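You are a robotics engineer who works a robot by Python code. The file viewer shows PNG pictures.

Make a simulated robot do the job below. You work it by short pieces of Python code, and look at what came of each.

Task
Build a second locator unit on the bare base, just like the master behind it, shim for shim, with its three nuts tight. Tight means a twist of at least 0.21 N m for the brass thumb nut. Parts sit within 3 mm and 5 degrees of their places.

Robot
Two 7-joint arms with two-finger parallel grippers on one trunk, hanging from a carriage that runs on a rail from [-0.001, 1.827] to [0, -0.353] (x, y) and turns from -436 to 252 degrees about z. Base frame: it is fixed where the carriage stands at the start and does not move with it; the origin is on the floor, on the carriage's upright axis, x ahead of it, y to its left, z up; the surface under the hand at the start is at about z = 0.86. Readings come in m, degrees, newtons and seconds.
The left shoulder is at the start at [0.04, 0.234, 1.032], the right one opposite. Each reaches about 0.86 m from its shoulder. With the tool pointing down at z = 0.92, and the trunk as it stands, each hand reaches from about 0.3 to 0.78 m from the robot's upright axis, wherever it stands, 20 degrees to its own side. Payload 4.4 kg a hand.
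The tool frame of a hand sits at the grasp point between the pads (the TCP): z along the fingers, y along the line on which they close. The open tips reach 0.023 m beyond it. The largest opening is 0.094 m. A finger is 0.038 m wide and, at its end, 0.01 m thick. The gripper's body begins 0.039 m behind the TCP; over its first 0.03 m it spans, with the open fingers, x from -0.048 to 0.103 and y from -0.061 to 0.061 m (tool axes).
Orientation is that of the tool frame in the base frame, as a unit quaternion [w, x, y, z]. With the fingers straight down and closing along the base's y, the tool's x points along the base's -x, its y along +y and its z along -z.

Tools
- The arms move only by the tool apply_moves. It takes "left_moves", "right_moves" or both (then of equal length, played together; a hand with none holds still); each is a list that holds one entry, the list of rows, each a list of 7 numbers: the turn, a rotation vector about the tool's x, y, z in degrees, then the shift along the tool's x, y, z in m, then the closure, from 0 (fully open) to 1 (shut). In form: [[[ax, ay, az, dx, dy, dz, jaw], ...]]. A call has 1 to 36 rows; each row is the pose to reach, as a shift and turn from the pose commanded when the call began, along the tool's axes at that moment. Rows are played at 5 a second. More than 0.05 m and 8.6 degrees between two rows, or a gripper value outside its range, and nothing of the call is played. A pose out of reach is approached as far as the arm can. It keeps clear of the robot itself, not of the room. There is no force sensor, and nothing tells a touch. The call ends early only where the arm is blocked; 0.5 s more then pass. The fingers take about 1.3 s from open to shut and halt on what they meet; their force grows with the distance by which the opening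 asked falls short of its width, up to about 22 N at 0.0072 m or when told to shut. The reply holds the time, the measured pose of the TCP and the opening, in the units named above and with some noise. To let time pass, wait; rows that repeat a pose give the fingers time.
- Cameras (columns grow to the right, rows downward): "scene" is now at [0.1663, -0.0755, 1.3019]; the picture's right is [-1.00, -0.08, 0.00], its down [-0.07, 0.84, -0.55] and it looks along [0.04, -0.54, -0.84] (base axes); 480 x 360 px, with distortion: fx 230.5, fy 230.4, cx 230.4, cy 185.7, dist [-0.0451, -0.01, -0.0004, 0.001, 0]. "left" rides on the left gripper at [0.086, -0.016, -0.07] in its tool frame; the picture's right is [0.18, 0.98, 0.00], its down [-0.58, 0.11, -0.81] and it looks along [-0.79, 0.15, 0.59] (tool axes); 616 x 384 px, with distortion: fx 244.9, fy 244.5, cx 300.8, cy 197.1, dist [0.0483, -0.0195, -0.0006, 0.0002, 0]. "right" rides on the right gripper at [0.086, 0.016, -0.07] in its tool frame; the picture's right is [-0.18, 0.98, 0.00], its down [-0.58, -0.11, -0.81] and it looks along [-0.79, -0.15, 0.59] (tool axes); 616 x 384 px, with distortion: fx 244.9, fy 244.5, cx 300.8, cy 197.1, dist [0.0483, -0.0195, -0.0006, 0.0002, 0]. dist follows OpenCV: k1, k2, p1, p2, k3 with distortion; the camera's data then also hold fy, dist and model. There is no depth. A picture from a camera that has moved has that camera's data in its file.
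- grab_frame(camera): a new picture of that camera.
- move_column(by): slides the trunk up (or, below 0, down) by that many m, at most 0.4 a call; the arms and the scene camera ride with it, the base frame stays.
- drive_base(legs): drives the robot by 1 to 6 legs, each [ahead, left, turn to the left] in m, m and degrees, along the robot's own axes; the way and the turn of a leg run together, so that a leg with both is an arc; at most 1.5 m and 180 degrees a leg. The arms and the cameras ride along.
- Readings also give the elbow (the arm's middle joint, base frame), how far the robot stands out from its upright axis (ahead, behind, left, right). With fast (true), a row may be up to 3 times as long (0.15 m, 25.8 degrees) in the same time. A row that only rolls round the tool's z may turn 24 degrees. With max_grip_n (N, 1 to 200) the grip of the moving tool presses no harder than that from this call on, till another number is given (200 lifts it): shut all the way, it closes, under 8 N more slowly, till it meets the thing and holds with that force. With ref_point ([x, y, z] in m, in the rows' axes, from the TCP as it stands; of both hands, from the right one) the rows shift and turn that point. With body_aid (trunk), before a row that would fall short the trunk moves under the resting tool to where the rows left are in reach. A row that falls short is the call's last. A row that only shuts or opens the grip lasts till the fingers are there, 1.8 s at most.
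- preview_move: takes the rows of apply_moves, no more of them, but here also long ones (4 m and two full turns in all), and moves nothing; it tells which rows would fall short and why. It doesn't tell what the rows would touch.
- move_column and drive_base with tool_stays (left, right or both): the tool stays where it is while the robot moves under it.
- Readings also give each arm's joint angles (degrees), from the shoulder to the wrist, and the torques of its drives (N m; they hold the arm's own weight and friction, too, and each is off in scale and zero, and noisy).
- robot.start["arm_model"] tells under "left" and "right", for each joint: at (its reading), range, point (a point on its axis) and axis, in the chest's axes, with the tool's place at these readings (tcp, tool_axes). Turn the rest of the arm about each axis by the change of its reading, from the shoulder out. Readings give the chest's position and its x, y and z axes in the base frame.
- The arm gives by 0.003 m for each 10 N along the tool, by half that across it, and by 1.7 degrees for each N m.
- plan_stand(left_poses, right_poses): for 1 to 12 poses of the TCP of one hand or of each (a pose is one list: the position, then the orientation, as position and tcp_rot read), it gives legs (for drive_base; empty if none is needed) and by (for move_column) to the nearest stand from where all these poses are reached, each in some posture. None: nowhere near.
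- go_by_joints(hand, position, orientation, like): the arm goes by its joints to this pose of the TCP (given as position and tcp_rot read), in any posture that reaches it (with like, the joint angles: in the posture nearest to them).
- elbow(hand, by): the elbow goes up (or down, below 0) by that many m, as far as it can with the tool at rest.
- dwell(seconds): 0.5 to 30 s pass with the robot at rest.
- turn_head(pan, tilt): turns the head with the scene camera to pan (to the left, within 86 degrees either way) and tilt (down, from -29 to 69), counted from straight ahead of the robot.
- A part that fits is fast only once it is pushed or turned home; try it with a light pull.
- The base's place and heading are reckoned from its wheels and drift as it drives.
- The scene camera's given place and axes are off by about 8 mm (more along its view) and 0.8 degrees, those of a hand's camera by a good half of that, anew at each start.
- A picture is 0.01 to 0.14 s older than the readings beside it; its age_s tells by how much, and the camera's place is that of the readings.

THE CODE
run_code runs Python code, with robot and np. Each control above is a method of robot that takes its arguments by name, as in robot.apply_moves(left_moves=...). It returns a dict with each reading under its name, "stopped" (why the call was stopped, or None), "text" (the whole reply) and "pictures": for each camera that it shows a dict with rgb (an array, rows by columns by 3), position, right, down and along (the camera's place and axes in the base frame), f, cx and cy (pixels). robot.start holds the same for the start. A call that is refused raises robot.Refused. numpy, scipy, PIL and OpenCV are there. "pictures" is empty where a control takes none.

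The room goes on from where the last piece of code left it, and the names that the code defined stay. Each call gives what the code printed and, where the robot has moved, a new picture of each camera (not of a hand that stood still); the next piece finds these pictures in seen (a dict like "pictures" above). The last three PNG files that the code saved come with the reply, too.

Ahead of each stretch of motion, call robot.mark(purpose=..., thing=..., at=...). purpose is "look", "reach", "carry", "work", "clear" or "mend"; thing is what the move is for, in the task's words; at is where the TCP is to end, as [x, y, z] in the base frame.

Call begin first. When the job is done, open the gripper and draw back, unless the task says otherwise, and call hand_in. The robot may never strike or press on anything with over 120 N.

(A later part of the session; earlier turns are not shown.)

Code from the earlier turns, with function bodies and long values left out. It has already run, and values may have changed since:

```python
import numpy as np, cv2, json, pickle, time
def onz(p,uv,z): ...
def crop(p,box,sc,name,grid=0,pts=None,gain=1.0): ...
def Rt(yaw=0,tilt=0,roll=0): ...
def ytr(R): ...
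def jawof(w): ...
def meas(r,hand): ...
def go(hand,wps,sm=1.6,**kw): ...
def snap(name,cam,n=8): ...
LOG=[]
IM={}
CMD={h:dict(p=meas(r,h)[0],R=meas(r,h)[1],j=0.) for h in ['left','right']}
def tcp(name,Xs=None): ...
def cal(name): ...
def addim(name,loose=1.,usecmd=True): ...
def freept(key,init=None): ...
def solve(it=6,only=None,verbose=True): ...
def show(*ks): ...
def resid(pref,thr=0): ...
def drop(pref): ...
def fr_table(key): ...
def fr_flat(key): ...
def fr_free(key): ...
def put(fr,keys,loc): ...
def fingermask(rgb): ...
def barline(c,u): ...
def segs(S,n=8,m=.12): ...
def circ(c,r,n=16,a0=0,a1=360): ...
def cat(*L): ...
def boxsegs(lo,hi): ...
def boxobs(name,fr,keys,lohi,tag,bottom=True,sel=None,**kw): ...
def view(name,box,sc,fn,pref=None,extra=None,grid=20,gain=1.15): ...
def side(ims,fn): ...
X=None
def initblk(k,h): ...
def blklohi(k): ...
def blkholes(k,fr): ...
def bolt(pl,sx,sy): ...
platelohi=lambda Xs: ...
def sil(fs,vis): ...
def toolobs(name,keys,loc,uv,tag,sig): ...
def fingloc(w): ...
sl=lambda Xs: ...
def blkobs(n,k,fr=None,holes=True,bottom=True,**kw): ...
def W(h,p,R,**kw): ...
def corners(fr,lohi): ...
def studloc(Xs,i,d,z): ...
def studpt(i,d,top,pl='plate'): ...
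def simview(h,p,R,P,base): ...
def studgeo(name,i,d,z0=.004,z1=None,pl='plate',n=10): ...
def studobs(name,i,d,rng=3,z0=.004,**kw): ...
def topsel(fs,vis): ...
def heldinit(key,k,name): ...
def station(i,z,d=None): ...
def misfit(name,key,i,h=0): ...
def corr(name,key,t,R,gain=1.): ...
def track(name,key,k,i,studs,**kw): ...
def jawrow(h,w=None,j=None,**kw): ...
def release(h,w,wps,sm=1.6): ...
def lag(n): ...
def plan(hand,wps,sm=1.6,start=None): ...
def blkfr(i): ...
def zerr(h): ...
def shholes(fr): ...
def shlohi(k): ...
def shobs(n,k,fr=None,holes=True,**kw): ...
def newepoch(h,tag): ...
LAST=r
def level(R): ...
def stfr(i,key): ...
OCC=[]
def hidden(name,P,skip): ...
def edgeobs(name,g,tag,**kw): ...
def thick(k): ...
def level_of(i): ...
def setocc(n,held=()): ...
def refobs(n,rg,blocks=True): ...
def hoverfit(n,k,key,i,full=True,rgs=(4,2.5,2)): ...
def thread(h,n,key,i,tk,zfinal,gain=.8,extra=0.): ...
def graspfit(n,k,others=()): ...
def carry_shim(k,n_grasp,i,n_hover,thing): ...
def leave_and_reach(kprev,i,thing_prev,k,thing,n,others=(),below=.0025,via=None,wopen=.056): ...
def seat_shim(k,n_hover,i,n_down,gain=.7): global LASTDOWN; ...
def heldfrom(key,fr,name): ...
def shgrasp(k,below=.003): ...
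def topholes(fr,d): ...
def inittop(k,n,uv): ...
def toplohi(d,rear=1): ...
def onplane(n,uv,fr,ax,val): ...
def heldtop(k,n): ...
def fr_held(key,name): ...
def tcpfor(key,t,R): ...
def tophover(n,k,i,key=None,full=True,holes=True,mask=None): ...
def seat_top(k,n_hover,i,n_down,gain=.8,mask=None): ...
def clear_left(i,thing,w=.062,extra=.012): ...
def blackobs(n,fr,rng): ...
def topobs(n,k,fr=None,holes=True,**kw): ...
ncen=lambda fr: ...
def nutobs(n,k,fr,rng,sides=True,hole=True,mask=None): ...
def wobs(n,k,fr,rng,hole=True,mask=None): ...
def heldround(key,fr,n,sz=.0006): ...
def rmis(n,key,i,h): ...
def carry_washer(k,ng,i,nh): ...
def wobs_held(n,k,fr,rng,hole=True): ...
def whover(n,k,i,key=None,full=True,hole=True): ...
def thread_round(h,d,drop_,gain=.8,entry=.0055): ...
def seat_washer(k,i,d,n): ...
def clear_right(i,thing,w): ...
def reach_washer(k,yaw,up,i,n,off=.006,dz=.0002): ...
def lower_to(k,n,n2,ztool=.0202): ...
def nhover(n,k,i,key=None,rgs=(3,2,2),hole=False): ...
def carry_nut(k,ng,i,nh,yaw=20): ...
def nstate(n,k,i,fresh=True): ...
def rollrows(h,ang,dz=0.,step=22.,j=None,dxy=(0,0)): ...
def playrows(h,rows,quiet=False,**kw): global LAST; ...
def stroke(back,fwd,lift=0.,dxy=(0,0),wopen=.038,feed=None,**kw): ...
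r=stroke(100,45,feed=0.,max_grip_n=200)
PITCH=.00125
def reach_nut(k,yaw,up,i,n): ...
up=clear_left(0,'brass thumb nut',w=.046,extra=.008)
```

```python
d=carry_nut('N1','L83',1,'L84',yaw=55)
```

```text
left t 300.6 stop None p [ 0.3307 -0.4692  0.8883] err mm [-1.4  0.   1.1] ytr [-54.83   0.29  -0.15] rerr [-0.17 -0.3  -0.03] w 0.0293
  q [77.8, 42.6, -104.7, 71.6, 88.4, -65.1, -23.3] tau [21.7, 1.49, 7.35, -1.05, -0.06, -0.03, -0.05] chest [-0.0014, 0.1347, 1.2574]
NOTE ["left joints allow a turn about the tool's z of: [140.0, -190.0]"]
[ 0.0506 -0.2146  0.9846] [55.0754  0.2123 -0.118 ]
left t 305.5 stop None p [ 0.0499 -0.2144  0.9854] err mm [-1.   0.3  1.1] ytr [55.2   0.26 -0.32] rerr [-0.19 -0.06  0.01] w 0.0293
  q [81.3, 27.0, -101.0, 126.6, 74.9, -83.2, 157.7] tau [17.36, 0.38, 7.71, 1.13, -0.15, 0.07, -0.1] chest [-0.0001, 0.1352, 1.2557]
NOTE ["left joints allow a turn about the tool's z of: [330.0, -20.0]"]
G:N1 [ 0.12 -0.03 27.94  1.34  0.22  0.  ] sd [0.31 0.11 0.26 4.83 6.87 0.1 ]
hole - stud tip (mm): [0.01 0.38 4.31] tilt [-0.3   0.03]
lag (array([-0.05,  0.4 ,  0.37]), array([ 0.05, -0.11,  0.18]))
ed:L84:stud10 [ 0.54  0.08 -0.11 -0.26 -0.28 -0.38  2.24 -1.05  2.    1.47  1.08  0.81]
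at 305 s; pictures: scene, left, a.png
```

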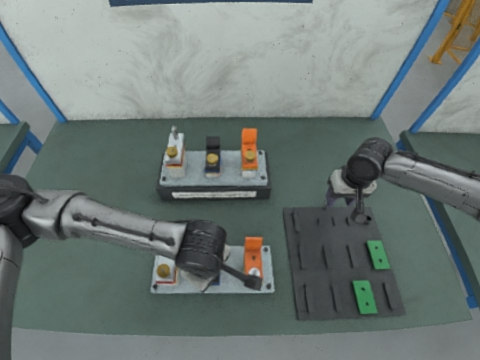

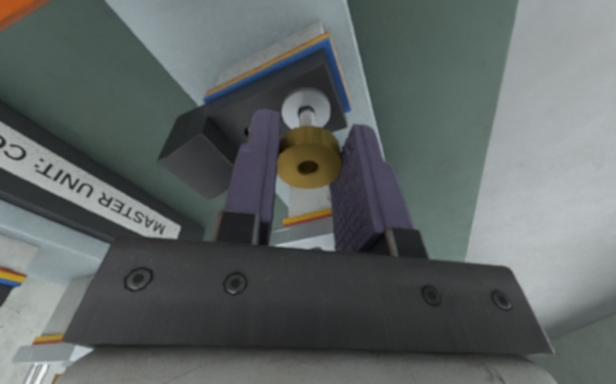

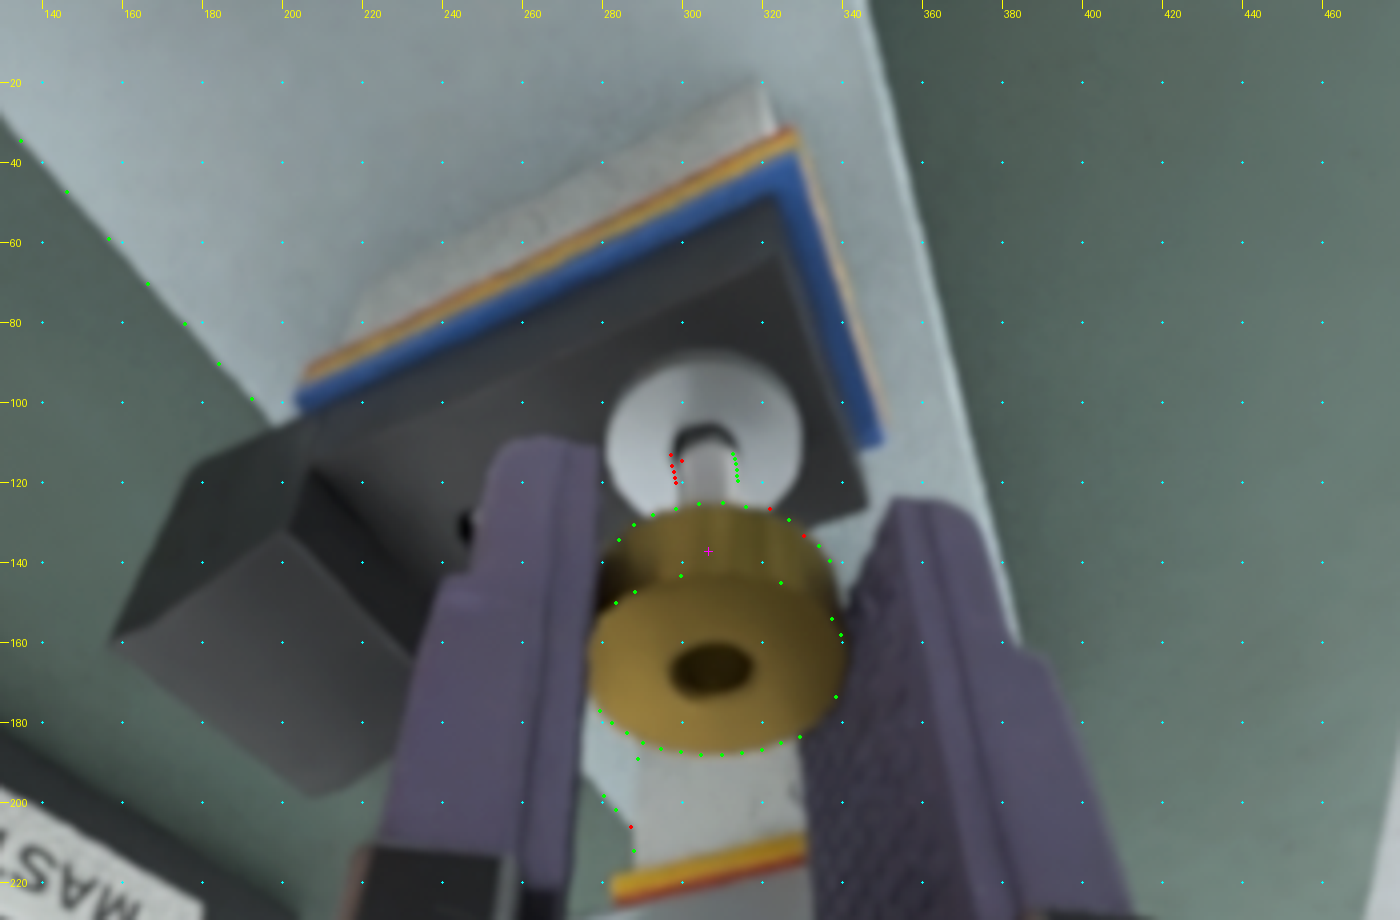

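```python
def start_nut(k,i,d,n1,n2):
    e,pf=thread_round('left',d,.0175,entry=.005)
    if e[2]>.002: print('BLOCKED?');return None
    robot.mark(purpose="work",thing="brass thumb nut",at=(pf-[0,0,.0035]).tolist())
    go('left',[dict(p=pf,v=.005)],sm=.8);e=zerr('left');print('thread lag',e*1000);d1=nstate(n1,k,i)
    if not(-.0172<d1[2]<-.013): return d1
    playrows('left',rollrows('left',LAST['left_joint angles'][6]+158,dz=.0002));return nstate(n2,k,i)
d2=start_nut('N1',1,d,'L85','L86')
side([crop(IM[n],(265,100,350,200),4.5,None,grid=10,gain=1.3) for n in ['L85','L86'] if n in IM],'a.png')
```

```text
left t 307.0 stop None p [ 0.0503 -0.2144  0.9774] err mm [-0.6  0.6  2.5] ytr [55.2   0.29 -0.21] rerr [-0.08 -0.09  0.01] w 0.0293
  q [80.2, 26.8, -102.4, 125.7, 73.1, -82.0, 157.4] tau [17.47, -0.5, 7.46, 1.03, -0.09, 0.09, -0.11] chest [0.0003, 0.1356, 1.2606]
NOTE ["left joints allow a turn about the tool's z of: [330.0, -30.0]"]
entry lag [-0.0882 -0.048   1.3238]
left t 307.9 stop None p [ 0.0505 -0.2135  0.9667] err mm [-0.4  1.5  4.3] ytr [55.2   0.26 -0.32] rerr [-0.19 -0.06  0.01] w 0.0293
  q [79.2, 26.7, -103.0, 125.1, 71.8, -81.6, 157.3] tau [14.84, 0.03, 5.25, 0.17, -0.47, 0.1, -0.03] chest [0.0005, 0.1358, 1.2605]
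NOTE ["left joints allow a turn about the tool's z of: [340.0, -20.0]"]
thread lag [-0.5265  0.5037  3.2148]
G:N1L85 [-0.13  0.14 28.27 -0.33  0.78 -0.  ] sd [0.42 0.14 0.36 6.55 9.49 0.1 ]
hole - stud tip (mm): [ -0.08   0.2  -14.68] tilt [-0.35 -0.11]
lag (array([-0.45,  0.52,  3.52]), array([ 0.09, -0.14,  0.25]))
t 311.5 stop None z 0.9649 lag [ 0.2 -0.4  2.3] yaw 100.0 rollerr -0.07 q7 -150.2 tau [17.29, -0.04, 4.47, -1.89, -0.54, -0.02, -0.08] w 0.0293 
G:N1L86 [ 0.01  0.13 27.28 -3.37 -0.35 -0.  ] sd [0.33 0.13 0.28 6.23 6.14 0.1 ]
hole - stud tip (mm): [ -0.19   0.04 -15.97] tilt [-0.17 -0.19]
lag (array([-0.25,  0.31,  1.44]), array([0.02, 0.06, 0.29]))
ed:L86:blkB [-0.24  0.23  0.01 -2.31  0.38  0.24 -0.3  -0.4  -0.04]
at 311 s; pictures: scene, left, a.png
```

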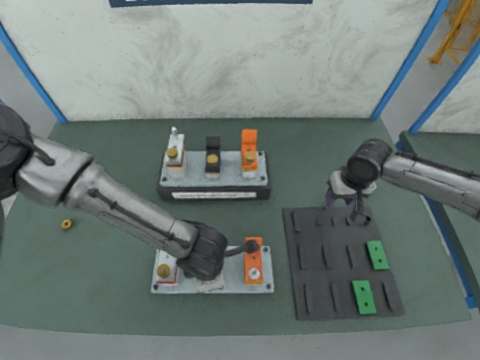

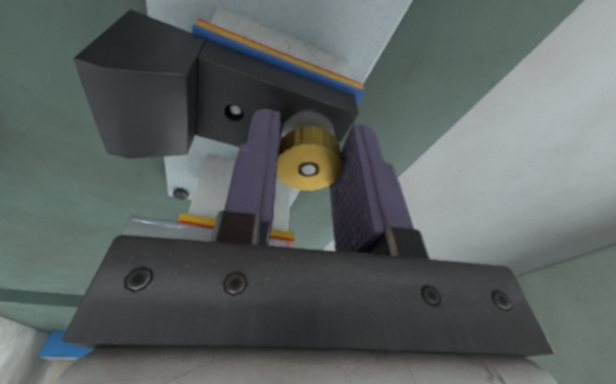

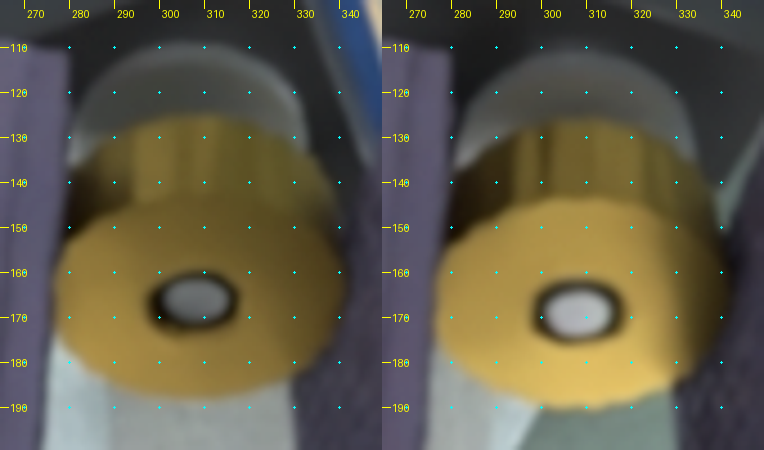

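```python
print(LAST['left_joint angles'],LAST['left_elbow'])
def run_down(k,i,tag,nmax,first_lift=.0018,ang=300):
    d=None
    for s in range(nmax):
        gz=X['G:'+k+LASTN[0]][2] if s else None
        lift=first_lift if s==0 else float(np.clip(.0275-gz,-.0008,.0008))*.7
        r=stroke(ang,ang,lift=lift);n='%s_%d'%(tag,s);d=nstate(n,k,i);LASTN[0]=n;print('   q',r['left_joint angles'])
        if r['stopped'] or r['left_joint torques'][6]<-.22: break
    return d
LASTN=['L86']
d2=run_down('N1',1,'L87',4)
side([crop(IM[n],(265,100,350,200),4.5,None,grid=10,gain=1.3) for n in ['L87_0','L87_1','L87_2','L87_3'] if n in IM],'a.png')
```

```text
[104.3, 14.8, -130.3, 125.2, 79.9, -52.7, -150.2] [0.2999, -0.2735, 1.3292]
t 319.5 stop None z 0.9642 lag [0.5 0.2 0.8] yaw 99.6 rollerr 0.27 q7 -150.7 tau [18.73, -0.35, 6.33, -1.56, -0.53, 0.11, -0.05] w 0.0293 
G:N1L87_0 [ 0.42  0.1  27.34 -0.58 -1.3  -0.  ] sd [0.33 0.14 0.28 6.2  6.14 0.1 ]
hole - stud tip (mm): [ -0.12   0.05 -17.24] tilt [-0.25 -0.14]
lag (array([ 0.22,  0.37, -0.53]), array([ 0.12,  0.06, -0.11]))
ed:L87_0:blkB [ 0.19 -0.1  -1.88  0.58 -1.03 -0.32 -0.05 -0.17]
   q [104.3, 14.9, -130.3, 125.2, 80.0, -52.5, -150.7]
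t 328.0 stop None z 0.9637 lag [0.  0.2 1.3] yaw 100.0 rollerr -0.07 q7 -150.1 tau [17.98, 0.11, 5.91, -0.6, -0.2, -0.21, -0.01] w 0.0293 
G:N1L87_1 [-0.21  0.03 27.86  0.94 -5.28 -0.  ] sd [0.33 0.13 0.28 6.41 6.43 0.1 ]
hole - stud tip (mm): [  0.05   0.01 -17.75] tilt [-0.32 -0.08]
lag (array([-0.16,  0.29,  0.42]), array([0.11, 0.23, 0.23]))
ed:L87_1:blkB [-0.31 -0.15 -2.    0.29  0.53  0.84 -0.41 -0.33 -0.01]
   q [104.2, 14.7, -130.7, 125.1, 79.7, -52.2, -150.1]
t 336.3 stop None z 0.9625 lag [ 0.  -0.2  1.3] yaw 99.6 rollerr 0.27 q7 -150.2 tau [18.83, -0.21, 6.22, -1.6, -0.37, 0.19, -0.1] w 0.0293 
G:N1L87_2 [ 0.57 -0.06 27.19  2.    3.14 -0.  ] sd [0.32 0.14 0.28 6.36 6.27 0.1 ]
hole - stud tip (mm): [  0.17  -0.07 -19.08] tilt [-0.18  0.15]
lag (array([ 0.56,  0.47, -0.29]), array([ 0.02, -0.1 , -0.01]))
ed:L87_2:blkB [ 0.34 -0.16 -0.02 -1.95 -0.48  0.05 -1.8   0.17 -0.02  0.33]
   q [104.0, 14.4, -130.8, 124.9, 79.6, -52.3, -150.2]
t 344.3 stop None z 0.9602 lag [-0.9  0.2 -0.1] yaw 99.8 rollerr 0.15 q7 -150.1 tau [19.59, 1.03, 6.09, -0.51, -0.08, -0.39, -0.08] w 0.0286 
G:N1L87_3 [-0.94 -0.06 27.04 -0.15 -7.36 -0.  ] sd [0.37 0.16 0.31 6.46 6.47 0.1 ]
hole - stud tip (mm): [  0.34  -0.1  -20.56] tilt [-0.42 -0.13]
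lag (array([-0.6 ,  0.17, -1.1 ]), array([0.07, 0.24, 0.09]))
ed:L87_3:blkB [ 1.62  0.05 -0.01 -0.06  0.36  0.38 -1.24 -0.33  0.33  0.14]
ed:L87_3:N1s [ 0.31  0.83  0.03 -0.5  -0.21  0.01  0.22 -1.39  0.02]
   q [104.4, 14.2, -131.2, 124.9, 79.8, -51.5, -150.1]
at 344 s; pictures: scene, left, a.png
```

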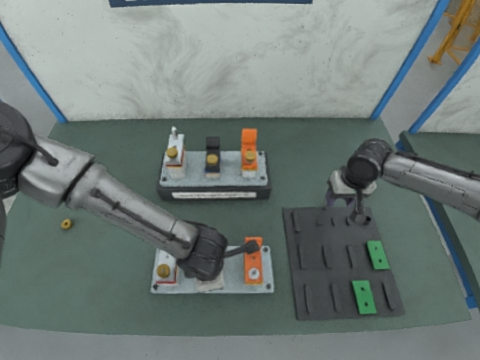

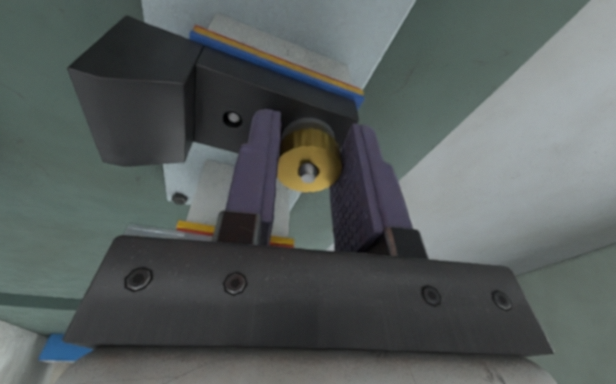

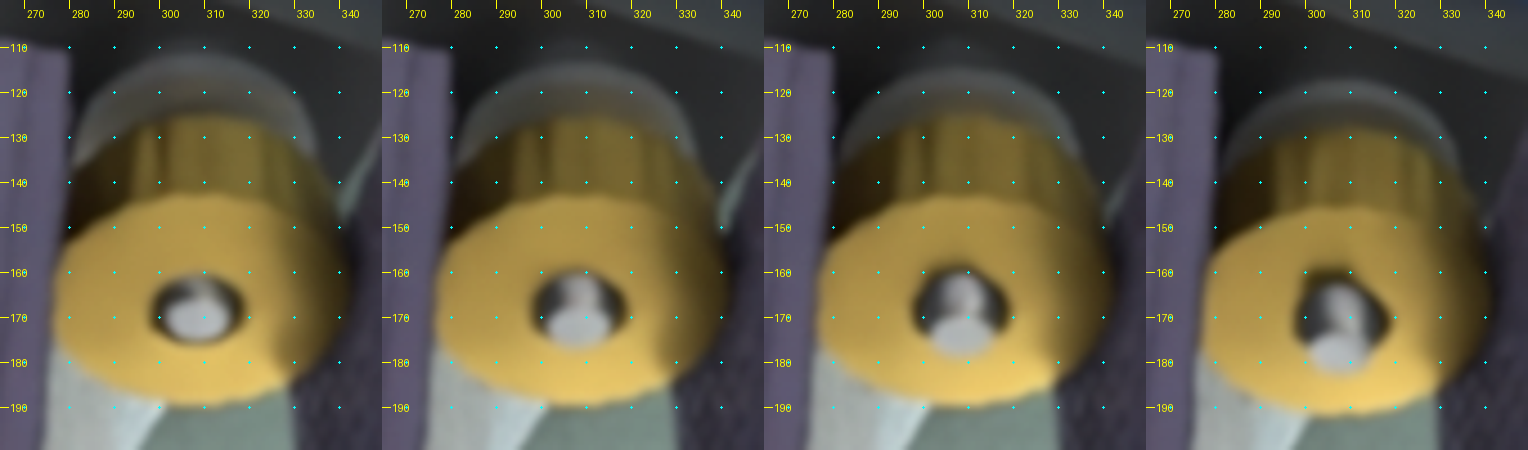

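```python
import inspect
robot.mark(purpose="work",thing="brass thumb nut",at=[0.0505,-0.2145,0.960])
r=stroke(200,160,feed=0.0003,lift=0.0005)
print(r['left_joint angles'])
d=nstate('L88','N2' if 'G:N2' in X and False else 'N1',1); print(d)
```

```text
t 350.6 stop None z 0.9607 lag [-1.  -0.3  0.2] yaw 139.9 rollerr 0.01 q7 -110.3 tau [18.64, 0.03, 6.99, 0.4, -0.05, -0.01, -0.1] w 0.0291 
[101.1, 16.4, -128.1, 124.7, 77.8, -55.7, -110.3]
G:N1L88 [ -1.55  -0.02  27.68   0.96 -15.62   0.  ] sd [0.35 0.15 0.3  6.43 6.55 0.1 ]
hole - stud tip (mm): [  0.12   0.12 -19.83] tilt [-0.72 -0.3 ]
lag (array([-0.94, -0.5 ,  0.08]), array([-0.32,  0.14,  0.31]))
ed:L88:blkA [-0.44  1.19  0.08]
ed:L88:plate [-1.72  0.34 -0.94 -0.93]
[ 0.0001  0.0001 -0.0198]
at 351 s; pictures: scene, left
```

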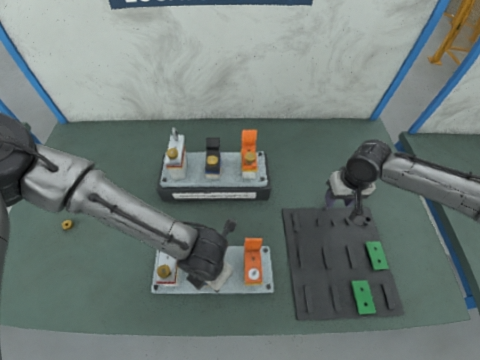

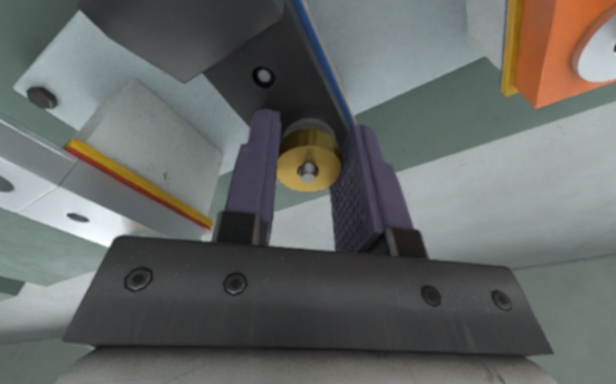

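```python
r=stroke(220,220,feed=0.0005,lift=0.0002)
print(r['left_joint angles'])
d=nstate('L89','N1',1); print(d)
```

```text
t 357.1 stop None z 0.9620 lag [-1.4  0.5  1.8] yaw 140.0 rollerr -0.04 q7 -110.4 tau [19.45, -0.23, 6.8, -0.23, -0.13, -0.01, -0.21] w 0.0292 
[100.3, 16.3, -128.2, 124.3, 77.5, -55.8, -110.4]
G:N1L89 [-0.22 -0.04 28.06 -4.02 -2.    0.  ] sd [0.35 0.15 0.3  6.37 6.46 0.1 ]
hole - stud tip (mm): [ -0.41  -0.11 -19.77] tilt [-0.21 -0.08]
lag (array([-0.74,  0.21,  0.81]), array([-0.13, -0.08,  0.24]))
ed:L89:blkB ('n', 14, 'rms', 0.63, 'med', 0.32)
ed:L89:plate [-1.06 -0.26 -1.04 -1.33]
[-0.0004 -0.0001 -0.0198]
at 357 s; pictures: scene
```

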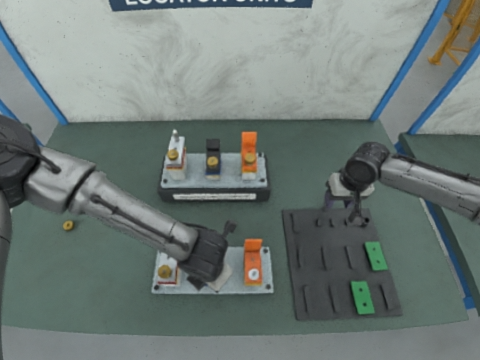

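```python
for l in LOG[-32:]:
    print(l['time'],l['left_position'],l['left_gripper_width'],l['left_joint angles'][6],l['left_joint torques'][4:])
print(CMD['left']['p'])
view('L89',(200,60,420,260),4,'a.png')
```

```text
237.2 [0.3634, -0.4104, 0.9547] 0.0458 -8.5 [-0.05, 0.01, -0.08]
238.2 [0.3634, -0.4112, 0.9557] 0.0458 -8.5 [-0.06, -0.01, -0.08]
239.8 [0.3636, -0.4111, 0.9556] 0.0458 -8.5 [-0.04, -0.01, -0.07]
242.3 [0.3636, -0.411, 0.9557] 0.0458 -8.6 [-0.03, 0.01, -0.07]
243.5 [0.3634, -0.4107, 0.8865] 0.0458 -9.8 [-0.11, 0.03, 0.0]
244.5 [0.3633, -0.4107, 0.8866] 0.0283 -9.4 [-0.05, -0.03, -0.06]
247.8 [0.1553, -0.2149, 1.0159] 0.0283 110.9 [-0.04, 0.09, -0.1]
249.0 [0.1555, -0.2142, 1.0077] 0.0283 110.9 [-0.1, 0.1, -0.05]
249.8 [0.1547, -0.2139, 1.0049] 0.0283 110.9 [-0.1, 0.1, -0.02]
250.5 [0.1553, -0.2148, 1.0025] 0.0283 110.9 [-0.09, 0.08, -0.1]
251.4 [0.1568, -0.2143, 0.9986] 0.0283 110.8 [0.1, 0.24, -0.13]
251.9 [0.1544, -0.2147, 0.9969] 0.0283 110.7 [-0.17, 0.14, -0.14]
252.5 [0.1544, -0.2147, 0.9969] 0.0283 110.7 [-0.56, 0.15, -0.14]
255.9 [0.1545, -0.2145, 0.996] 0.0283 -155.9 [0.28, 0.07, -0.09]
264.3 [0.156, -0.2145, 0.9951] 0.029 -155.9 [0.05, 0.06, -0.06]
272.5 [0.1543, -0.2147, 0.9926] 0.029 -156.0 [-0.16, 0.04, -0.09]
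280.9 [0.1547, -0.2146, 0.9928] 0.0288 -156.0 [-0.04, 0.1, -0.1]
289.4 [0.1549, -0.2146, 0.9912] 0.0289 -155.6 [-0.12, 0.11, -0.23]
293.3 [0.1552, -0.2142, 0.991] 0.0288 -101.3 [-0.16, 0.08, -0.39]
294.8 [0.1556, -0.214, 1.0205] 0.0455 -102.0 [0.0, -0.02, -0.13]
299.9 [0.3308, -0.4693, 0.8883] 0.0455 -23.4 [-0.17, 0.0, -0.06]
300.6 [0.3307, -0.4692, 0.8883] 0.0293 -23.3 [-0.06, -0.03, -0.05]
305.5 [0.0499, -0.2144, 0.9854] 0.0293 157.7 [-0.15, 0.07, -0.1]
307.0 [0.0503, -0.2144, 0.9774] 0.0293 157.4 [-0.09, 0.09, -0.11]
307.9 [0.0505, -0.2135, 0.9667] 0.0293 157.3 [-0.47, 0.1, -0.03]
311.5 [0.0508, -0.2153, 0.9649] 0.0293 -150.2 [-0.54, -0.02, -0.08]
319.5 [0.0511, -0.2147, 0.9642] 0.0293 -150.7 [-0.53, 0.11, -0.05]
328.0 [0.0506, -0.2147, 0.9637] 0.0293 -150.1 [-0.2, -0.21, -0.01]
336.3 [0.0506, -0.2151, 0.9625] 0.0293 -150.2 [-0.37, 0.19, -0.1]
344.3 [0.0497, -0.2147, 0.9602] 0.0286 -150.1 [-0.08, -0.39, -0.08]
350.6 [0.0496, -0.2152, 0.9607] 0.0291 -110.3 [-0.05, -0.01, -0.1]
357.1 [0.0492, -0.2144, 0.962] 0.0292 -110.4 [-0.13, -0.01, -0.21]
[ 0.0509 -0.215   0.9598]
at 357 s; pictures: a.png
```

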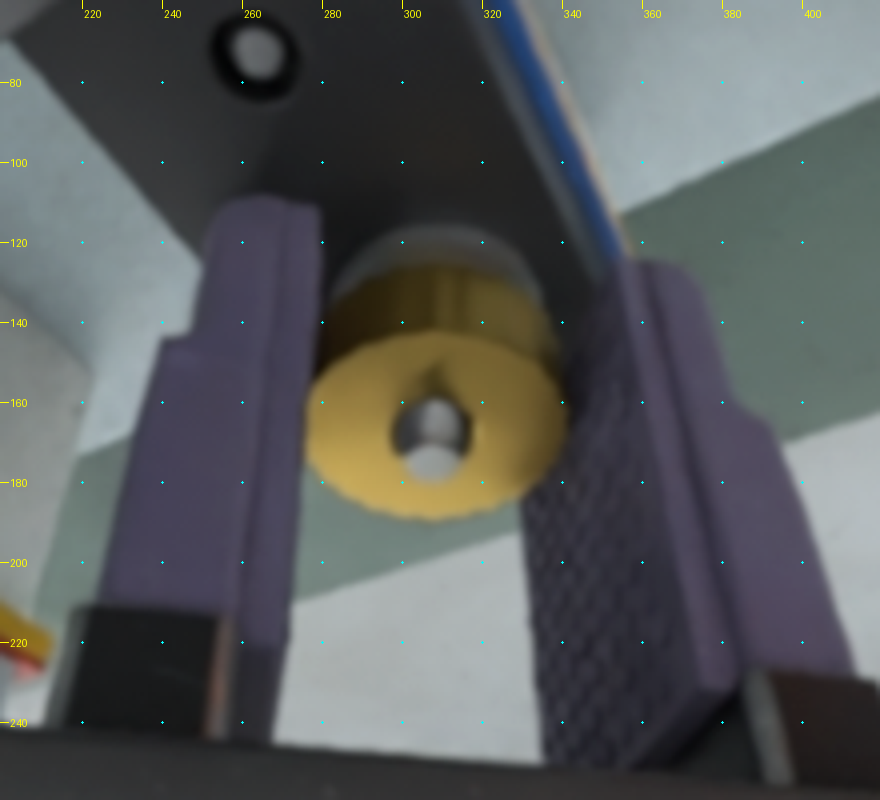

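```python
r=playrows('left',rollrows('left',45,dz=0.,step=15))
for k in range(3):
    g=robot.grab_frame(camera='left'); print({a:g[a] for a in g if 'torq' in a and 'left' in a})
```

```text
t 358.1 stop None z 0.9618 lag [-1.   0.6  1.6] yaw 95.4 rollerr -0.48 q7 -154.4 tau [19.74, 0.15, 6.31, -0.62, -0.35, -0.25, -0.43] w 0.0288 
{}
{}
{}
at 358 s; pictures: scene, left
```

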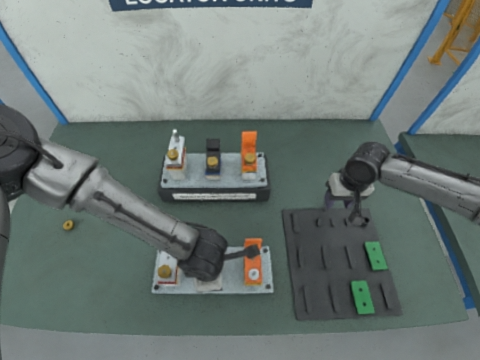

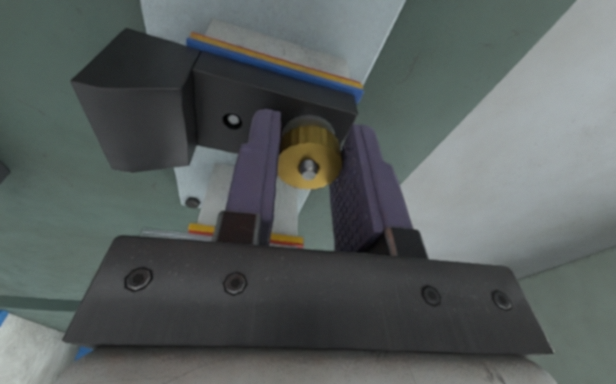

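```python
for l in LOG[-33:]:
    t,R=meas(l,'left');print(l['time'],np.round(t,3),np.round(ytr(R)[0],1),l['left_joint angles'],l['left_elbow'])
```

```text
237.2 [ 0.363 -0.41   0.955] -45.2 [80.4, 57.0, -97.0, 91.6, 84.4, -75.1, -8.5] [0.5258, -0.1411, 1.2022]
238.2 [ 0.363 -0.411  0.956] -45.2 [80.0, 56.8, -97.1, 91.3, 84.2, -74.7, -8.5] [0.5285, -0.1419, 1.207]
239.8 [ 0.364 -0.411  0.956] -45.2 [80.0, 56.8, -97.1, 91.3, 84.2, -74.7, -8.5] [0.5246, -0.1428, 1.2105]
242.3 [ 0.364 -0.411  0.956] -45.2 [79.6, 56.7, -97.3, 91.0, 84.0, -74.2, -8.6] [0.526, -0.1426, 1.208]
243.5 [ 0.363 -0.411  0.886] -45.2 [72.6, 53.6, -97.9, 85.4, 81.1, -67.5, -9.8] [0.5133, -0.1472, 1.1786]
244.5 [ 0.363 -0.411  0.887] -44.8 [72.6, 53.6, -97.8, 85.4, 81.0, -67.6, -9.4] [0.5133, -0.1472, 1.1786]
247.8 [ 0.155 -0.215  1.016] 20.0 [81.9, 46.9, -94.2, 136.3, 78.8, -86.9, 110.9] [0.4814, -0.1897, 1.2024]
249.0 [ 0.156 -0.214  1.008] 20.0 [80.8, 46.8, -94.9, 136.0, 77.3, -86.4, 110.9] [0.4802, -0.1889, 1.1957]
249.8 [ 0.155 -0.214  1.005] 20.0 [80.5, 46.8, -95.1, 135.9, 76.8, -86.2, 110.9] [0.4816, -0.1896, 1.1938]
250.5 [ 0.155 -0.215  1.002] 20.0 [80.2, 46.8, -95.3, 135.8, 76.3, -86.1, 110.9] [0.4787, -0.1861, 1.1897]
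251.4 [ 0.157 -0.214  0.999] 20.0 [79.8, 46.7, -95.5, 135.6, 75.7, -85.9, 110.8] [0.4804, -0.19, 1.1879]
251.9 [ 0.154 -0.215  0.997] 20.0 [79.7, 46.8, -95.6, 135.6, 75.6, -85.9, 110.7] [0.4804, -0.19, 1.1879]
252.5 [ 0.154 -0.215  0.997] 20.0 [79.6, 46.7, -95.5, 135.6, 75.6, -85.9, 110.7] [0.4804, -0.19, 1.1879]
255.9 [ 0.154 -0.214  0.996] 110.1 [95.8, 43.5, -114.7, 135.4, 77.8, -72.4, -155.9] [0.4622, -0.2063, 1.2624]
264.3 [ 0.156 -0.214  0.995] 110.1 [94.3, 43.5, -114.6, 134.9, 76.7, -72.6, -155.9] [0.4644, -0.2052, 1.2625]
272.5 [ 0.154 -0.215  0.993] 110.0 [93.6, 43.4, -114.4, 134.6, 76.2, -72.7, -156.0] [0.4666, -0.2095, 1.26]
280.9 [ 0.155 -0.215  0.993] 110.0 [93.2, 43.4, -114.7, 134.4, 75.6, -72.4, -156.0] [0.4649, -0.2076, 1.2605]
289.4 [ 0.155 -0.215  0.991] 110.1 [93.4, 42.9, -115.9, 134.2, 74.9, -71.6, -155.6] [0.4605, -0.206, 1.2676]
293.3 [ 0.155 -0.214  0.991] 165.7 [88.5, 44.5, -110.0, 134.3, 74.3, -75.9, -101.3] [0.4683, -0.2025, 1.2417]
294.8 [ 0.156 -0.214  1.02 ] 165.2 [91.5, 45.2, -107.8, 135.8, 78.6, -77.7, -102.0] [0.4724, -0.2001, 1.2575]
299.9 [ 0.331 -0.469  0.888] -54.8 [77.8, 42.6, -104.7, 71.5, 88.5, -65.1, -23.4] [0.4596, -0.2024, 1.1862]
300.6 [ 0.331 -0.469  0.888] -54.8 [77.8, 42.6, -104.7, 71.6, 88.4, -65.1, -23.3] [0.4596, -0.2024, 1.1862]
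305.5 [ 0.05  -0.214  0.985] 55.2 [81.3, 27.0, -101.0, 126.6, 74.9, -83.2, 157.7] [0.3692, -0.2564, 1.1957]
307.0 [ 0.05  -0.214  0.977] 55.2 [80.2, 26.8, -102.4, 125.7, 73.1, -82.0, 157.4] [0.3683, -0.255, 1.193]
307.9 [ 0.05  -0.214  0.967] 55.2 [79.2, 26.7, -103.0, 125.1, 71.8, -81.6, 157.3] [0.3655, -0.2541, 1.1881]
311.5 [ 0.051 -0.215  0.965] 100.0 [104.3, 14.8, -130.3, 125.2, 79.9, -52.7, -150.2] [0.2999, -0.2735, 1.3292]
319.5 [ 0.051 -0.215  0.964] 99.6 [104.3, 14.9, -130.3, 125.2, 80.0, -52.5, -150.7] [0.2995, -0.2739, 1.3269]
328.0 [ 0.051 -0.215  0.964] 100.0 [104.2, 14.7, -130.7, 125.1, 79.7, -52.2, -150.1] [0.2994, -0.2715, 1.3302]
336.3 [ 0.051 -0.215  0.962] 99.6 [104.0, 14.4, -130.8, 124.9, 79.6, -52.3, -150.2] [0.2974, -0.273, 1.3273]
344.3 [ 0.05  -0.215  0.96 ] 99.8 [104.4, 14.2, -131.2, 124.9, 79.8, -51.5, -150.1] [0.2971, -0.2725, 1.3277]
350.6 [ 0.05  -0.215  0.961] 139.9 [101.1, 16.4, -128.1, 124.7, 77.8, -55.7, -110.3] [0.3084, -0.2756, 1.3141]
357.1 [ 0.049 -0.214  0.962] 140.0 [100.3, 16.3, -128.2, 124.3, 77.5, -55.8, -110.4] [0.3078, -0.2744, 1.3135]
358.1 [ 0.05  -0.214  0.962] 95.4 [103.1, 14.2, -131.4, 124.3, 78.6, -51.7, -154.4] [0.2946, -0.2746, 1.3312]
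at 358 s; pictures: none, as the robot has not moved
```

```python
up=clear_left(1,'brass thumb nut',w=.046,extra=.022)
print(up)
reach_nut('N3',-75,up,1,'L90')
print(LAST['left_joint angles'],LAST['left_position'])
view('L90',(200,40,420,240),4,'a.png')
```

```text
left t 360.5 stop None p [ 0.051  -0.2141  1.0007] err mm [ 0.1  0.9 -0.1] ytr [94.7   0.12 -0.11] rerr [-0.14  0.12  0.21] w 0.0455
  q [108.4, 15.5, -129.1, 126.8, 84.6, -52.6, -157.3] tau [17.57, -0.02, 5.67, -1.03, -0.16, 0.09, -0.06] chest [0.0003, 0.1355, 1.2661]
NOTE ["left joints allow a turn about the tool's z of: [10.0, -330.0]"]
[ 0.0509 -0.215   1.0008]
left t 366.9 stop None p [ 0.508  -0.371   0.8882] err mm [-1.7  0.1  1. ] ytr [-75.18   0.08   0.24] rerr [ 0.22 -0.08  0.32] w 0.0455
  q [86.0, 63.3, -122.0, 79.4, 95.5, -54.8, -59.4] tau [16.69, 1.32, 6.9, -1.6, -0.12, -0.07, -0.02] chest [0.0003, 0.1357, 1.2645]
NOTE ["left joints allow a turn about the tool's z of: [110.0, -230.0]"]
(array([-0.06,  0.97, -0.71]), array([ 0.14,  0.07, -0.13]))
ed:L90:N3 ('n', 36, 'rms', 0.15, 'med', 0.09)
ed:L90:N3s [-0.06 -0.15 -0.19 -0.31  0.1  -0.28 -0.37  0.34]
in tool [-0.1981  1.0525 27.287 ]
[86.0, 63.3, -122.0, 79.4, 95.5, -54.8, -59.4] [0.508, -0.371, 0.8882]
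at 367 s; pictures: scene, left, a.png
```

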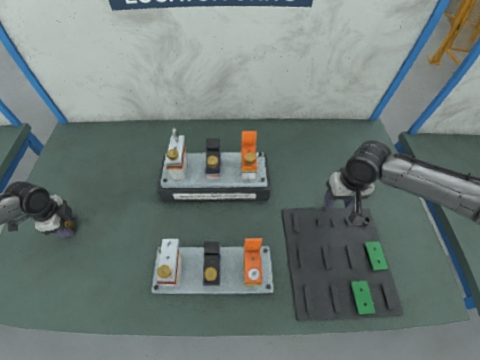

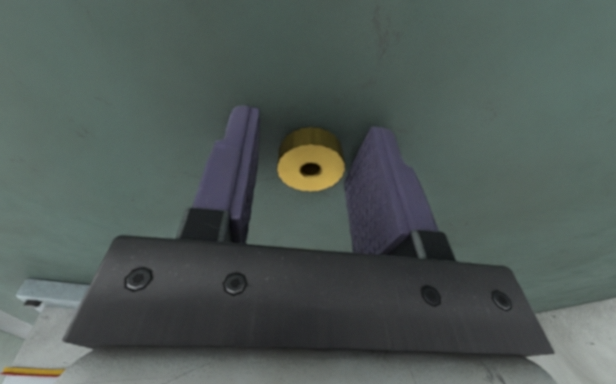

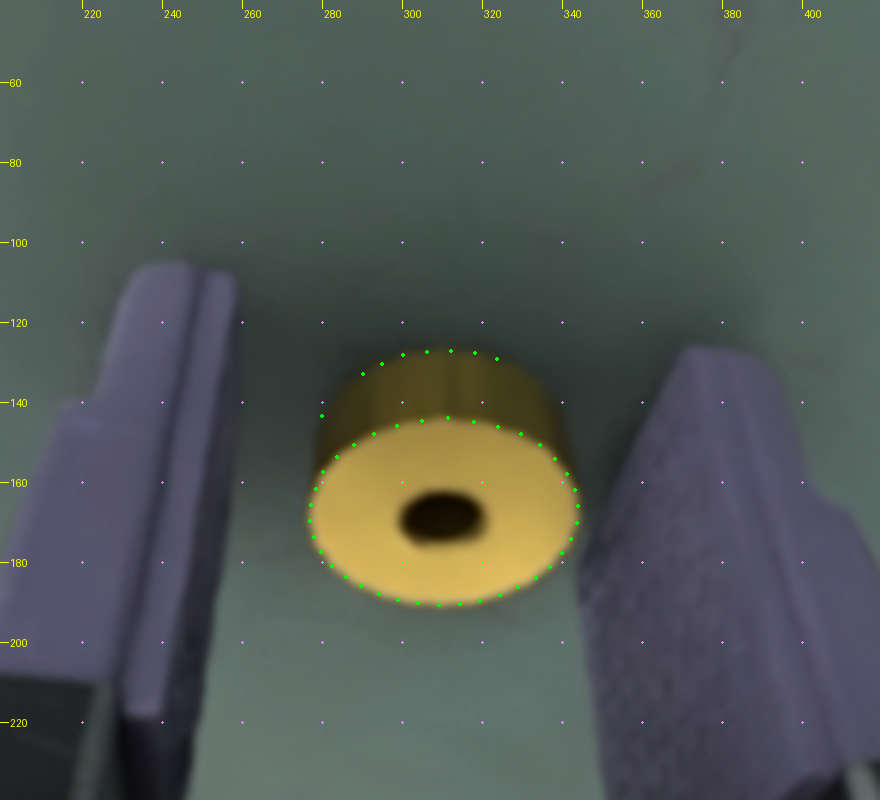

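```python
robot.mark(purpose="reach",thing="brass thumb nut",at=CMD['left']['p'].tolist())
d=carry_nut('N3','L90',2,'L91',yaw=42); print(d, LAST['left_joint angles'])
```

```text
left t 367.9 stop None p [ 0.508  -0.3711  0.8883] err mm [-1.7  0.   1.1] ytr [-74.83   0.11   0.02] rerr [-0.   -0.12 -0.04] w 0.0292
  q [86.0, 63.3, -121.9, 79.4, 95.5, -54.9, -58.9] tau [16.0, 0.79, 6.6, -1.83, -0.04, -0.06, -0.08] chest [0.0003, 0.1356, 1.2645]
NOTE ["left joints allow a turn about the tool's z of: [110.0, -230.0]"]
[-0.0545 -0.2145  0.9981] [42.0757  0.0312  0.1567]
left t 372.6 stop None p [-0.055  -0.2147  0.9997] err mm [-0.8  0.1  2. ] ytr [42.35 -0.06  0.15] rerr [ 0.    0.07 -0.14] w 0.0292
  q [88.9, 8.5, -106.5, 114.7, 81.7, -75.4, 150.8] tau [18.69, 0.18, 8.22, 0.24, -0.11, 0.09, -0.04] chest [0.0017, 0.1354, 1.2635]
NOTE ["left joints allow a turn about the tool's z of: [320.0, -20.0]"]
G:N3 [-0.31 -0.03 27.21 -3.15 -1.37  0.  ] sd [0.3  0.11 0.26 4.87 6.66 0.1 ]
hole - stud tip (mm): [0.04 0.05 4.38] tilt [-0.08  0.12]
lag (array([-0.01,  0.18,  0.3 ]), array([-0.05,  0.01,  0.26]))
ed:L91:blkB ('n', 13, 'rms', 0.74, 'med', 0.24)
ed:L91:stud20 [ 0.02 -0.18  2.73  2.63 -1.02  0.63  0.32  0.27  0.28  0.23]
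ed:L91:blkA ('n', 14, 'rms', 0.63, 'med', 0.32)
[0.     0.0001 0.0044] [88.9, 8.5, -106.5, 114.7, 81.7, -75.4, 150.8]
at 373 s; pictures: scene, left, a.png
```

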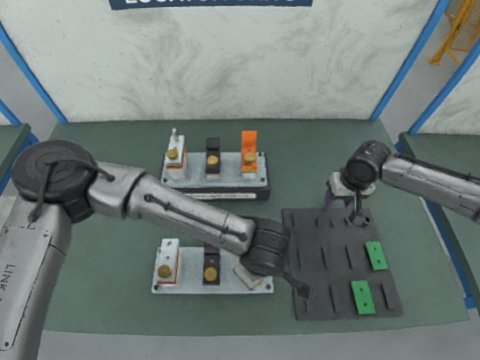

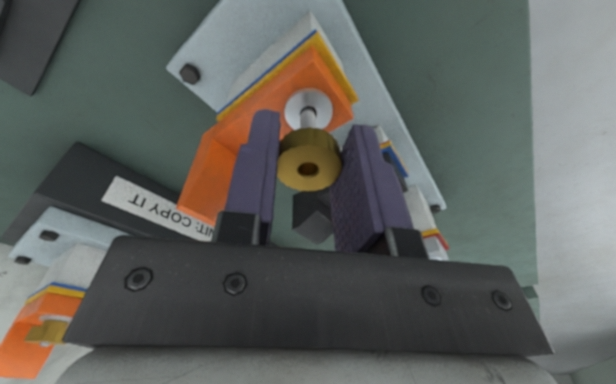

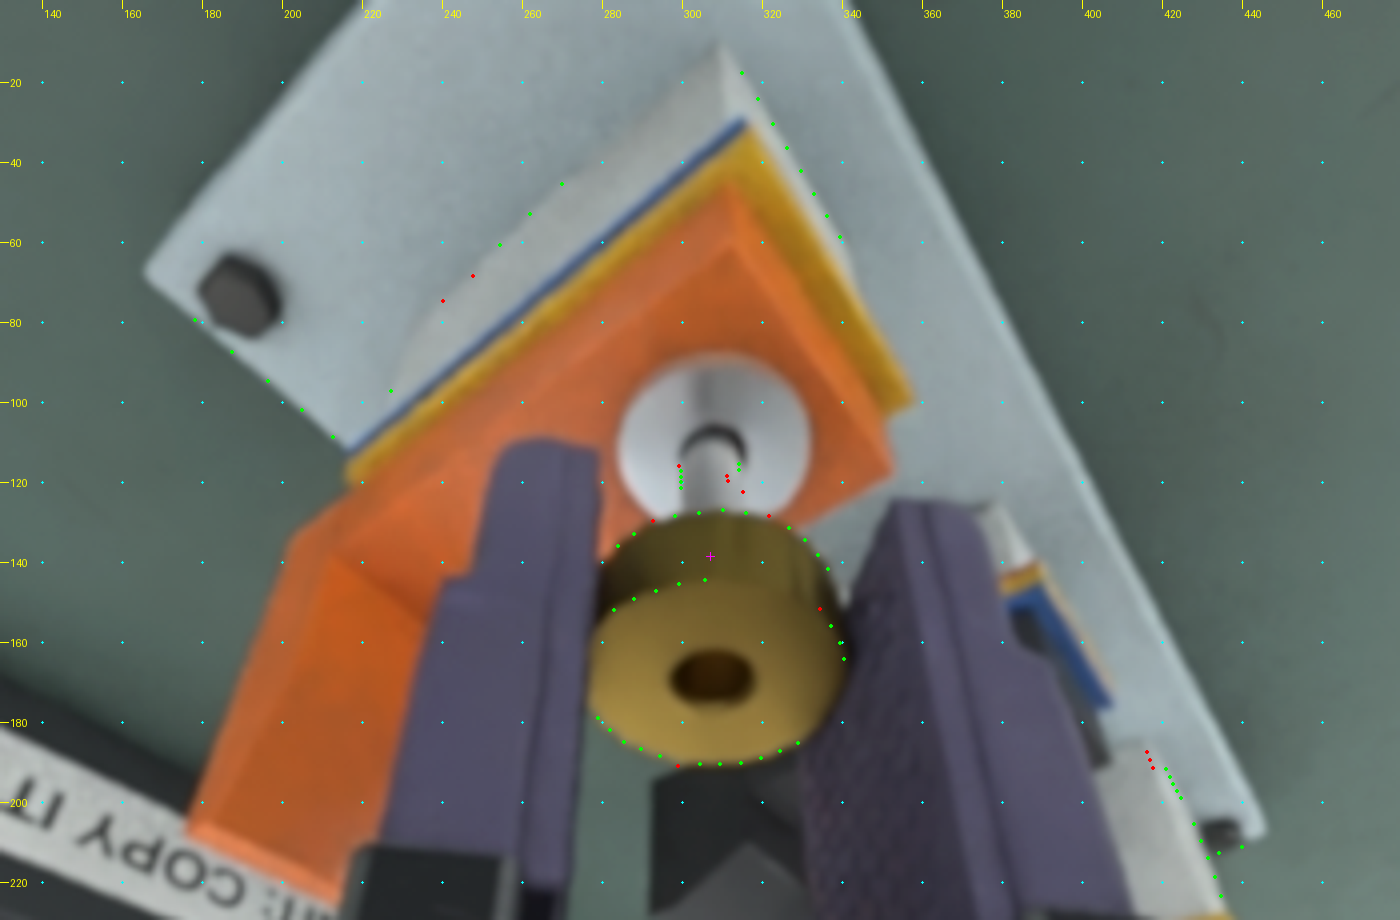

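```python
print([k for k in X if not k.startswith(('T:','G:'))])
for k in X:
    if k.startswith('d'): print(k,np.round(X[k],4))
n='L91'
# upright's top inner edge, from this picture
for px in [(178,205),(213,222)]:
    print(px,onz(n,px,.987) if True else '')
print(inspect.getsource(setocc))
```

```text
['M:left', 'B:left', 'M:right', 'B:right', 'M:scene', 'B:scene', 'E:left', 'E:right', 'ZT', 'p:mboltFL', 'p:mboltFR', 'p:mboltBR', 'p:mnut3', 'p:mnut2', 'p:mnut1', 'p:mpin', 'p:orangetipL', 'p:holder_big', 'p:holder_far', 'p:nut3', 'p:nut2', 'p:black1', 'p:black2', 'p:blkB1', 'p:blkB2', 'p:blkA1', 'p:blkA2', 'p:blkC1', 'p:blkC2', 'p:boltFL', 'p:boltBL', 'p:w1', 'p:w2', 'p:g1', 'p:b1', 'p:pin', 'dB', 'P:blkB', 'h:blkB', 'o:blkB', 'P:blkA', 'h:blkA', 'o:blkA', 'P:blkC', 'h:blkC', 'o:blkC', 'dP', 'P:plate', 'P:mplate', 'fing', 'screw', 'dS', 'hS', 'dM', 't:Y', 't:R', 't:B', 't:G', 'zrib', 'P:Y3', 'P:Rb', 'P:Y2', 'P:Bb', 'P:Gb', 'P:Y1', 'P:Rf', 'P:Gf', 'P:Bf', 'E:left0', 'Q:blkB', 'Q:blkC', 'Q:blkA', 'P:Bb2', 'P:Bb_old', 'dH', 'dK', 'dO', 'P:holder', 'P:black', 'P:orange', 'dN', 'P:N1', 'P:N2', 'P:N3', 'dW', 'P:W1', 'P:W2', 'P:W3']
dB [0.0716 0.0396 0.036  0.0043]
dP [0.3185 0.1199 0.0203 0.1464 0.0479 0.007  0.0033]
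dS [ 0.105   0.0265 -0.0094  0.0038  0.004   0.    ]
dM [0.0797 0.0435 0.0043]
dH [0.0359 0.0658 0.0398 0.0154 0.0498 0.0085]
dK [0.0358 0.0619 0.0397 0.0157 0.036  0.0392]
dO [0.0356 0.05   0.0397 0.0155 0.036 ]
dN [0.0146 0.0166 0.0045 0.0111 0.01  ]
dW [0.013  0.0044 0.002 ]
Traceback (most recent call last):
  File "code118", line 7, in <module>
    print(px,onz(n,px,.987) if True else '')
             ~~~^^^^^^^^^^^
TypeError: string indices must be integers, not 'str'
at 373 s; pictures: none, as the robot has not moved
```

```python
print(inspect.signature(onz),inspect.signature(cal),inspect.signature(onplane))
c=cal('L91')
for px in [(178,205),(213,222)]:
    print(px,onz(c,px,.987))
for px in [(211,138),(233,153)]:
    print(px,onz(c,px,.943))
print(X['fing'])
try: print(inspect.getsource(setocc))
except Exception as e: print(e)
t,R=tcp('L91')
# finger outer points
for px,zz in [((252,113),.023),((241,144),.008),((219,212),-.02),((210,238),-.035)]:
    print(px,(R.T@(onplane(c,px,t+R@np.array([.012,0,0]),R[:,0])-t)*1000).round(1))
```

```text
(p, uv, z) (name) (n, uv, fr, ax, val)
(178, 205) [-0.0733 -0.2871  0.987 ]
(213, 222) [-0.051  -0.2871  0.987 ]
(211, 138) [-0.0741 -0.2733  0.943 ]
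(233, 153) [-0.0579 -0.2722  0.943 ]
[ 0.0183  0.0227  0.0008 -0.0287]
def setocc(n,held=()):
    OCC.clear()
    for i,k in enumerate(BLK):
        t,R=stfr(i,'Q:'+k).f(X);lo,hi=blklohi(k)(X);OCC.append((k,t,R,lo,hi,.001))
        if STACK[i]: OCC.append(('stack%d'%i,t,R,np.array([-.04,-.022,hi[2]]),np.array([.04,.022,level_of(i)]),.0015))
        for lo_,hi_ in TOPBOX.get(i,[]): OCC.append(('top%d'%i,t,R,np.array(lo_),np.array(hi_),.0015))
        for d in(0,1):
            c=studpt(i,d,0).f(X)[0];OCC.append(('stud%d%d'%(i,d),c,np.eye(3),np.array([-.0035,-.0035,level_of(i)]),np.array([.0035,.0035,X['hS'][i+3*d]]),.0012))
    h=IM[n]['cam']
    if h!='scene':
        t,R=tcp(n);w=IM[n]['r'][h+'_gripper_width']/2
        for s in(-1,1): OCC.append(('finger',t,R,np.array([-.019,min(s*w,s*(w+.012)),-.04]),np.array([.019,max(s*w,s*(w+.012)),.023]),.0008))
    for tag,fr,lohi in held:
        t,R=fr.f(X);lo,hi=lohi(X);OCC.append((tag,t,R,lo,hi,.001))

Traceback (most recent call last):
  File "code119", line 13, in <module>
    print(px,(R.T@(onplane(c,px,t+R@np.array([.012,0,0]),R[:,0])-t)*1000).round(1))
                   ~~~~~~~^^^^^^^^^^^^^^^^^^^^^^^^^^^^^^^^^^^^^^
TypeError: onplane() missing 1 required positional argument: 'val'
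at 373 s; pictures: none, as the robot has not moved
```

```python
def start_nut(k,i,d,n1,n2,q=146):
    e,pf=thread_round('left',d,.0175,entry=.005)
    if e[2]>.002: print('BLOCKED?');return None
    robot.mark(purpose="work",thing="brass thumb nut",at=(pf-[0,0,.0035]).tolist())
    go('left',[dict(p=pf,v=.005)],sm=.8);e=zerr('left');print('thread lag',e*1000);d1=nstate(n1,k,i)
    if not(-.0172<d1[2]<-.013): return d1
    playrows('left',rollrows('left',LAST['left_joint angles'][6]+q,dz=.0002));return nstate(n2,k,i)
d=start_nut('N3',2,d,'L92','L93');print(d,LAST['left_joint angles'])
```

```text
left t 373.9 stop None p [-0.0547 -0.214   0.9889] err mm [-0.5  0.9  0.5] ytr [42.35  0.05  0.1 ] rerr [-0.04 -0.03 -0.14] w 0.0292
  q [87.9, 8.2, -107.9, 113.9, 80.4, -74.4, 150.8] tau [18.52, -0.65, 8.23, 0.09, -0.13, 0.08, -0.07] chest [0.0004, 0.1348, 1.2679]
NOTE ["left joints allow a turn about the tool's z of: [320.0, -20.0]"]
entry lag [-0.338   0.9912  0.0901]
left t 375.0 stop None p [-0.0544 -0.2138  0.9786] err mm [-0.2  1.1  2.7] ytr [42.35 -0.06  0.15] rerr [ 0.    0.07 -0.14] w 0.0292
  q [86.9, 8.0, -108.7, 113.4, 79.1, -73.9, 150.8] tau [16.89, -0.69, 6.54, -0.44, -0.31, 0.02, -0.06] chest [0.0004, 0.1347, 1.268]
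NOTE ["left joints allow a turn about the tool's z of: [320.0, -20.0]"]
thread lag [-0.1705  0.2871  2.0521]
G:N3L92 [-0.1  -0.17 27.24  2.08  2.1  -0.  ] sd [0.36 0.15 0.31 6.8  7.36 0.1 ]
hole - stud tip (mm): [ -0.51  -0.07 -15.49] tilt [0.22 0.13]
lag (array([-0.31,  0.02,  2.34]), array([-0.01, -0.05,  0.26]))
ed:L92:plate [ 0.2  -0.03 -0.04 -0.14 -0.09 -0.3  -0.26  0.74 -1.96]
ed:L92:N3 ('n', 23, 'rms', 0.78, 'med', 0.3)
t 378.5 stop None z 0.9765 lag [-1.2 -0.5  0.5] yaw 105.4 rollerr 0.01 q7 -144.1 tau [18.26, 0.9, 7.24, -0.94, -0.19, 0.02, -0.05] w 0.0287 
G:N3L93 [-0.18 -0.01 26.49 -3.86 -6.21  0.  ] sd [0.34 0.15 0.29 6.32 6.17 0.1 ]
hole - stud tip (mm): [ -0.21  -0.01 -17.05] tilt [-0.09 -0.3 ]
lag (array([-0.18, -0.21,  0.23]), array([0.12, 0.1 , 0.21]))
ed:L93:blkB [0.47 0.38 1.29 0.08]
[-0.0002 -0.     -0.017 ] [98.7, 2.7, -120.5, 113.3, 86.1, -58.9, -144.1]
at 378 s; pictures: scene, left
```

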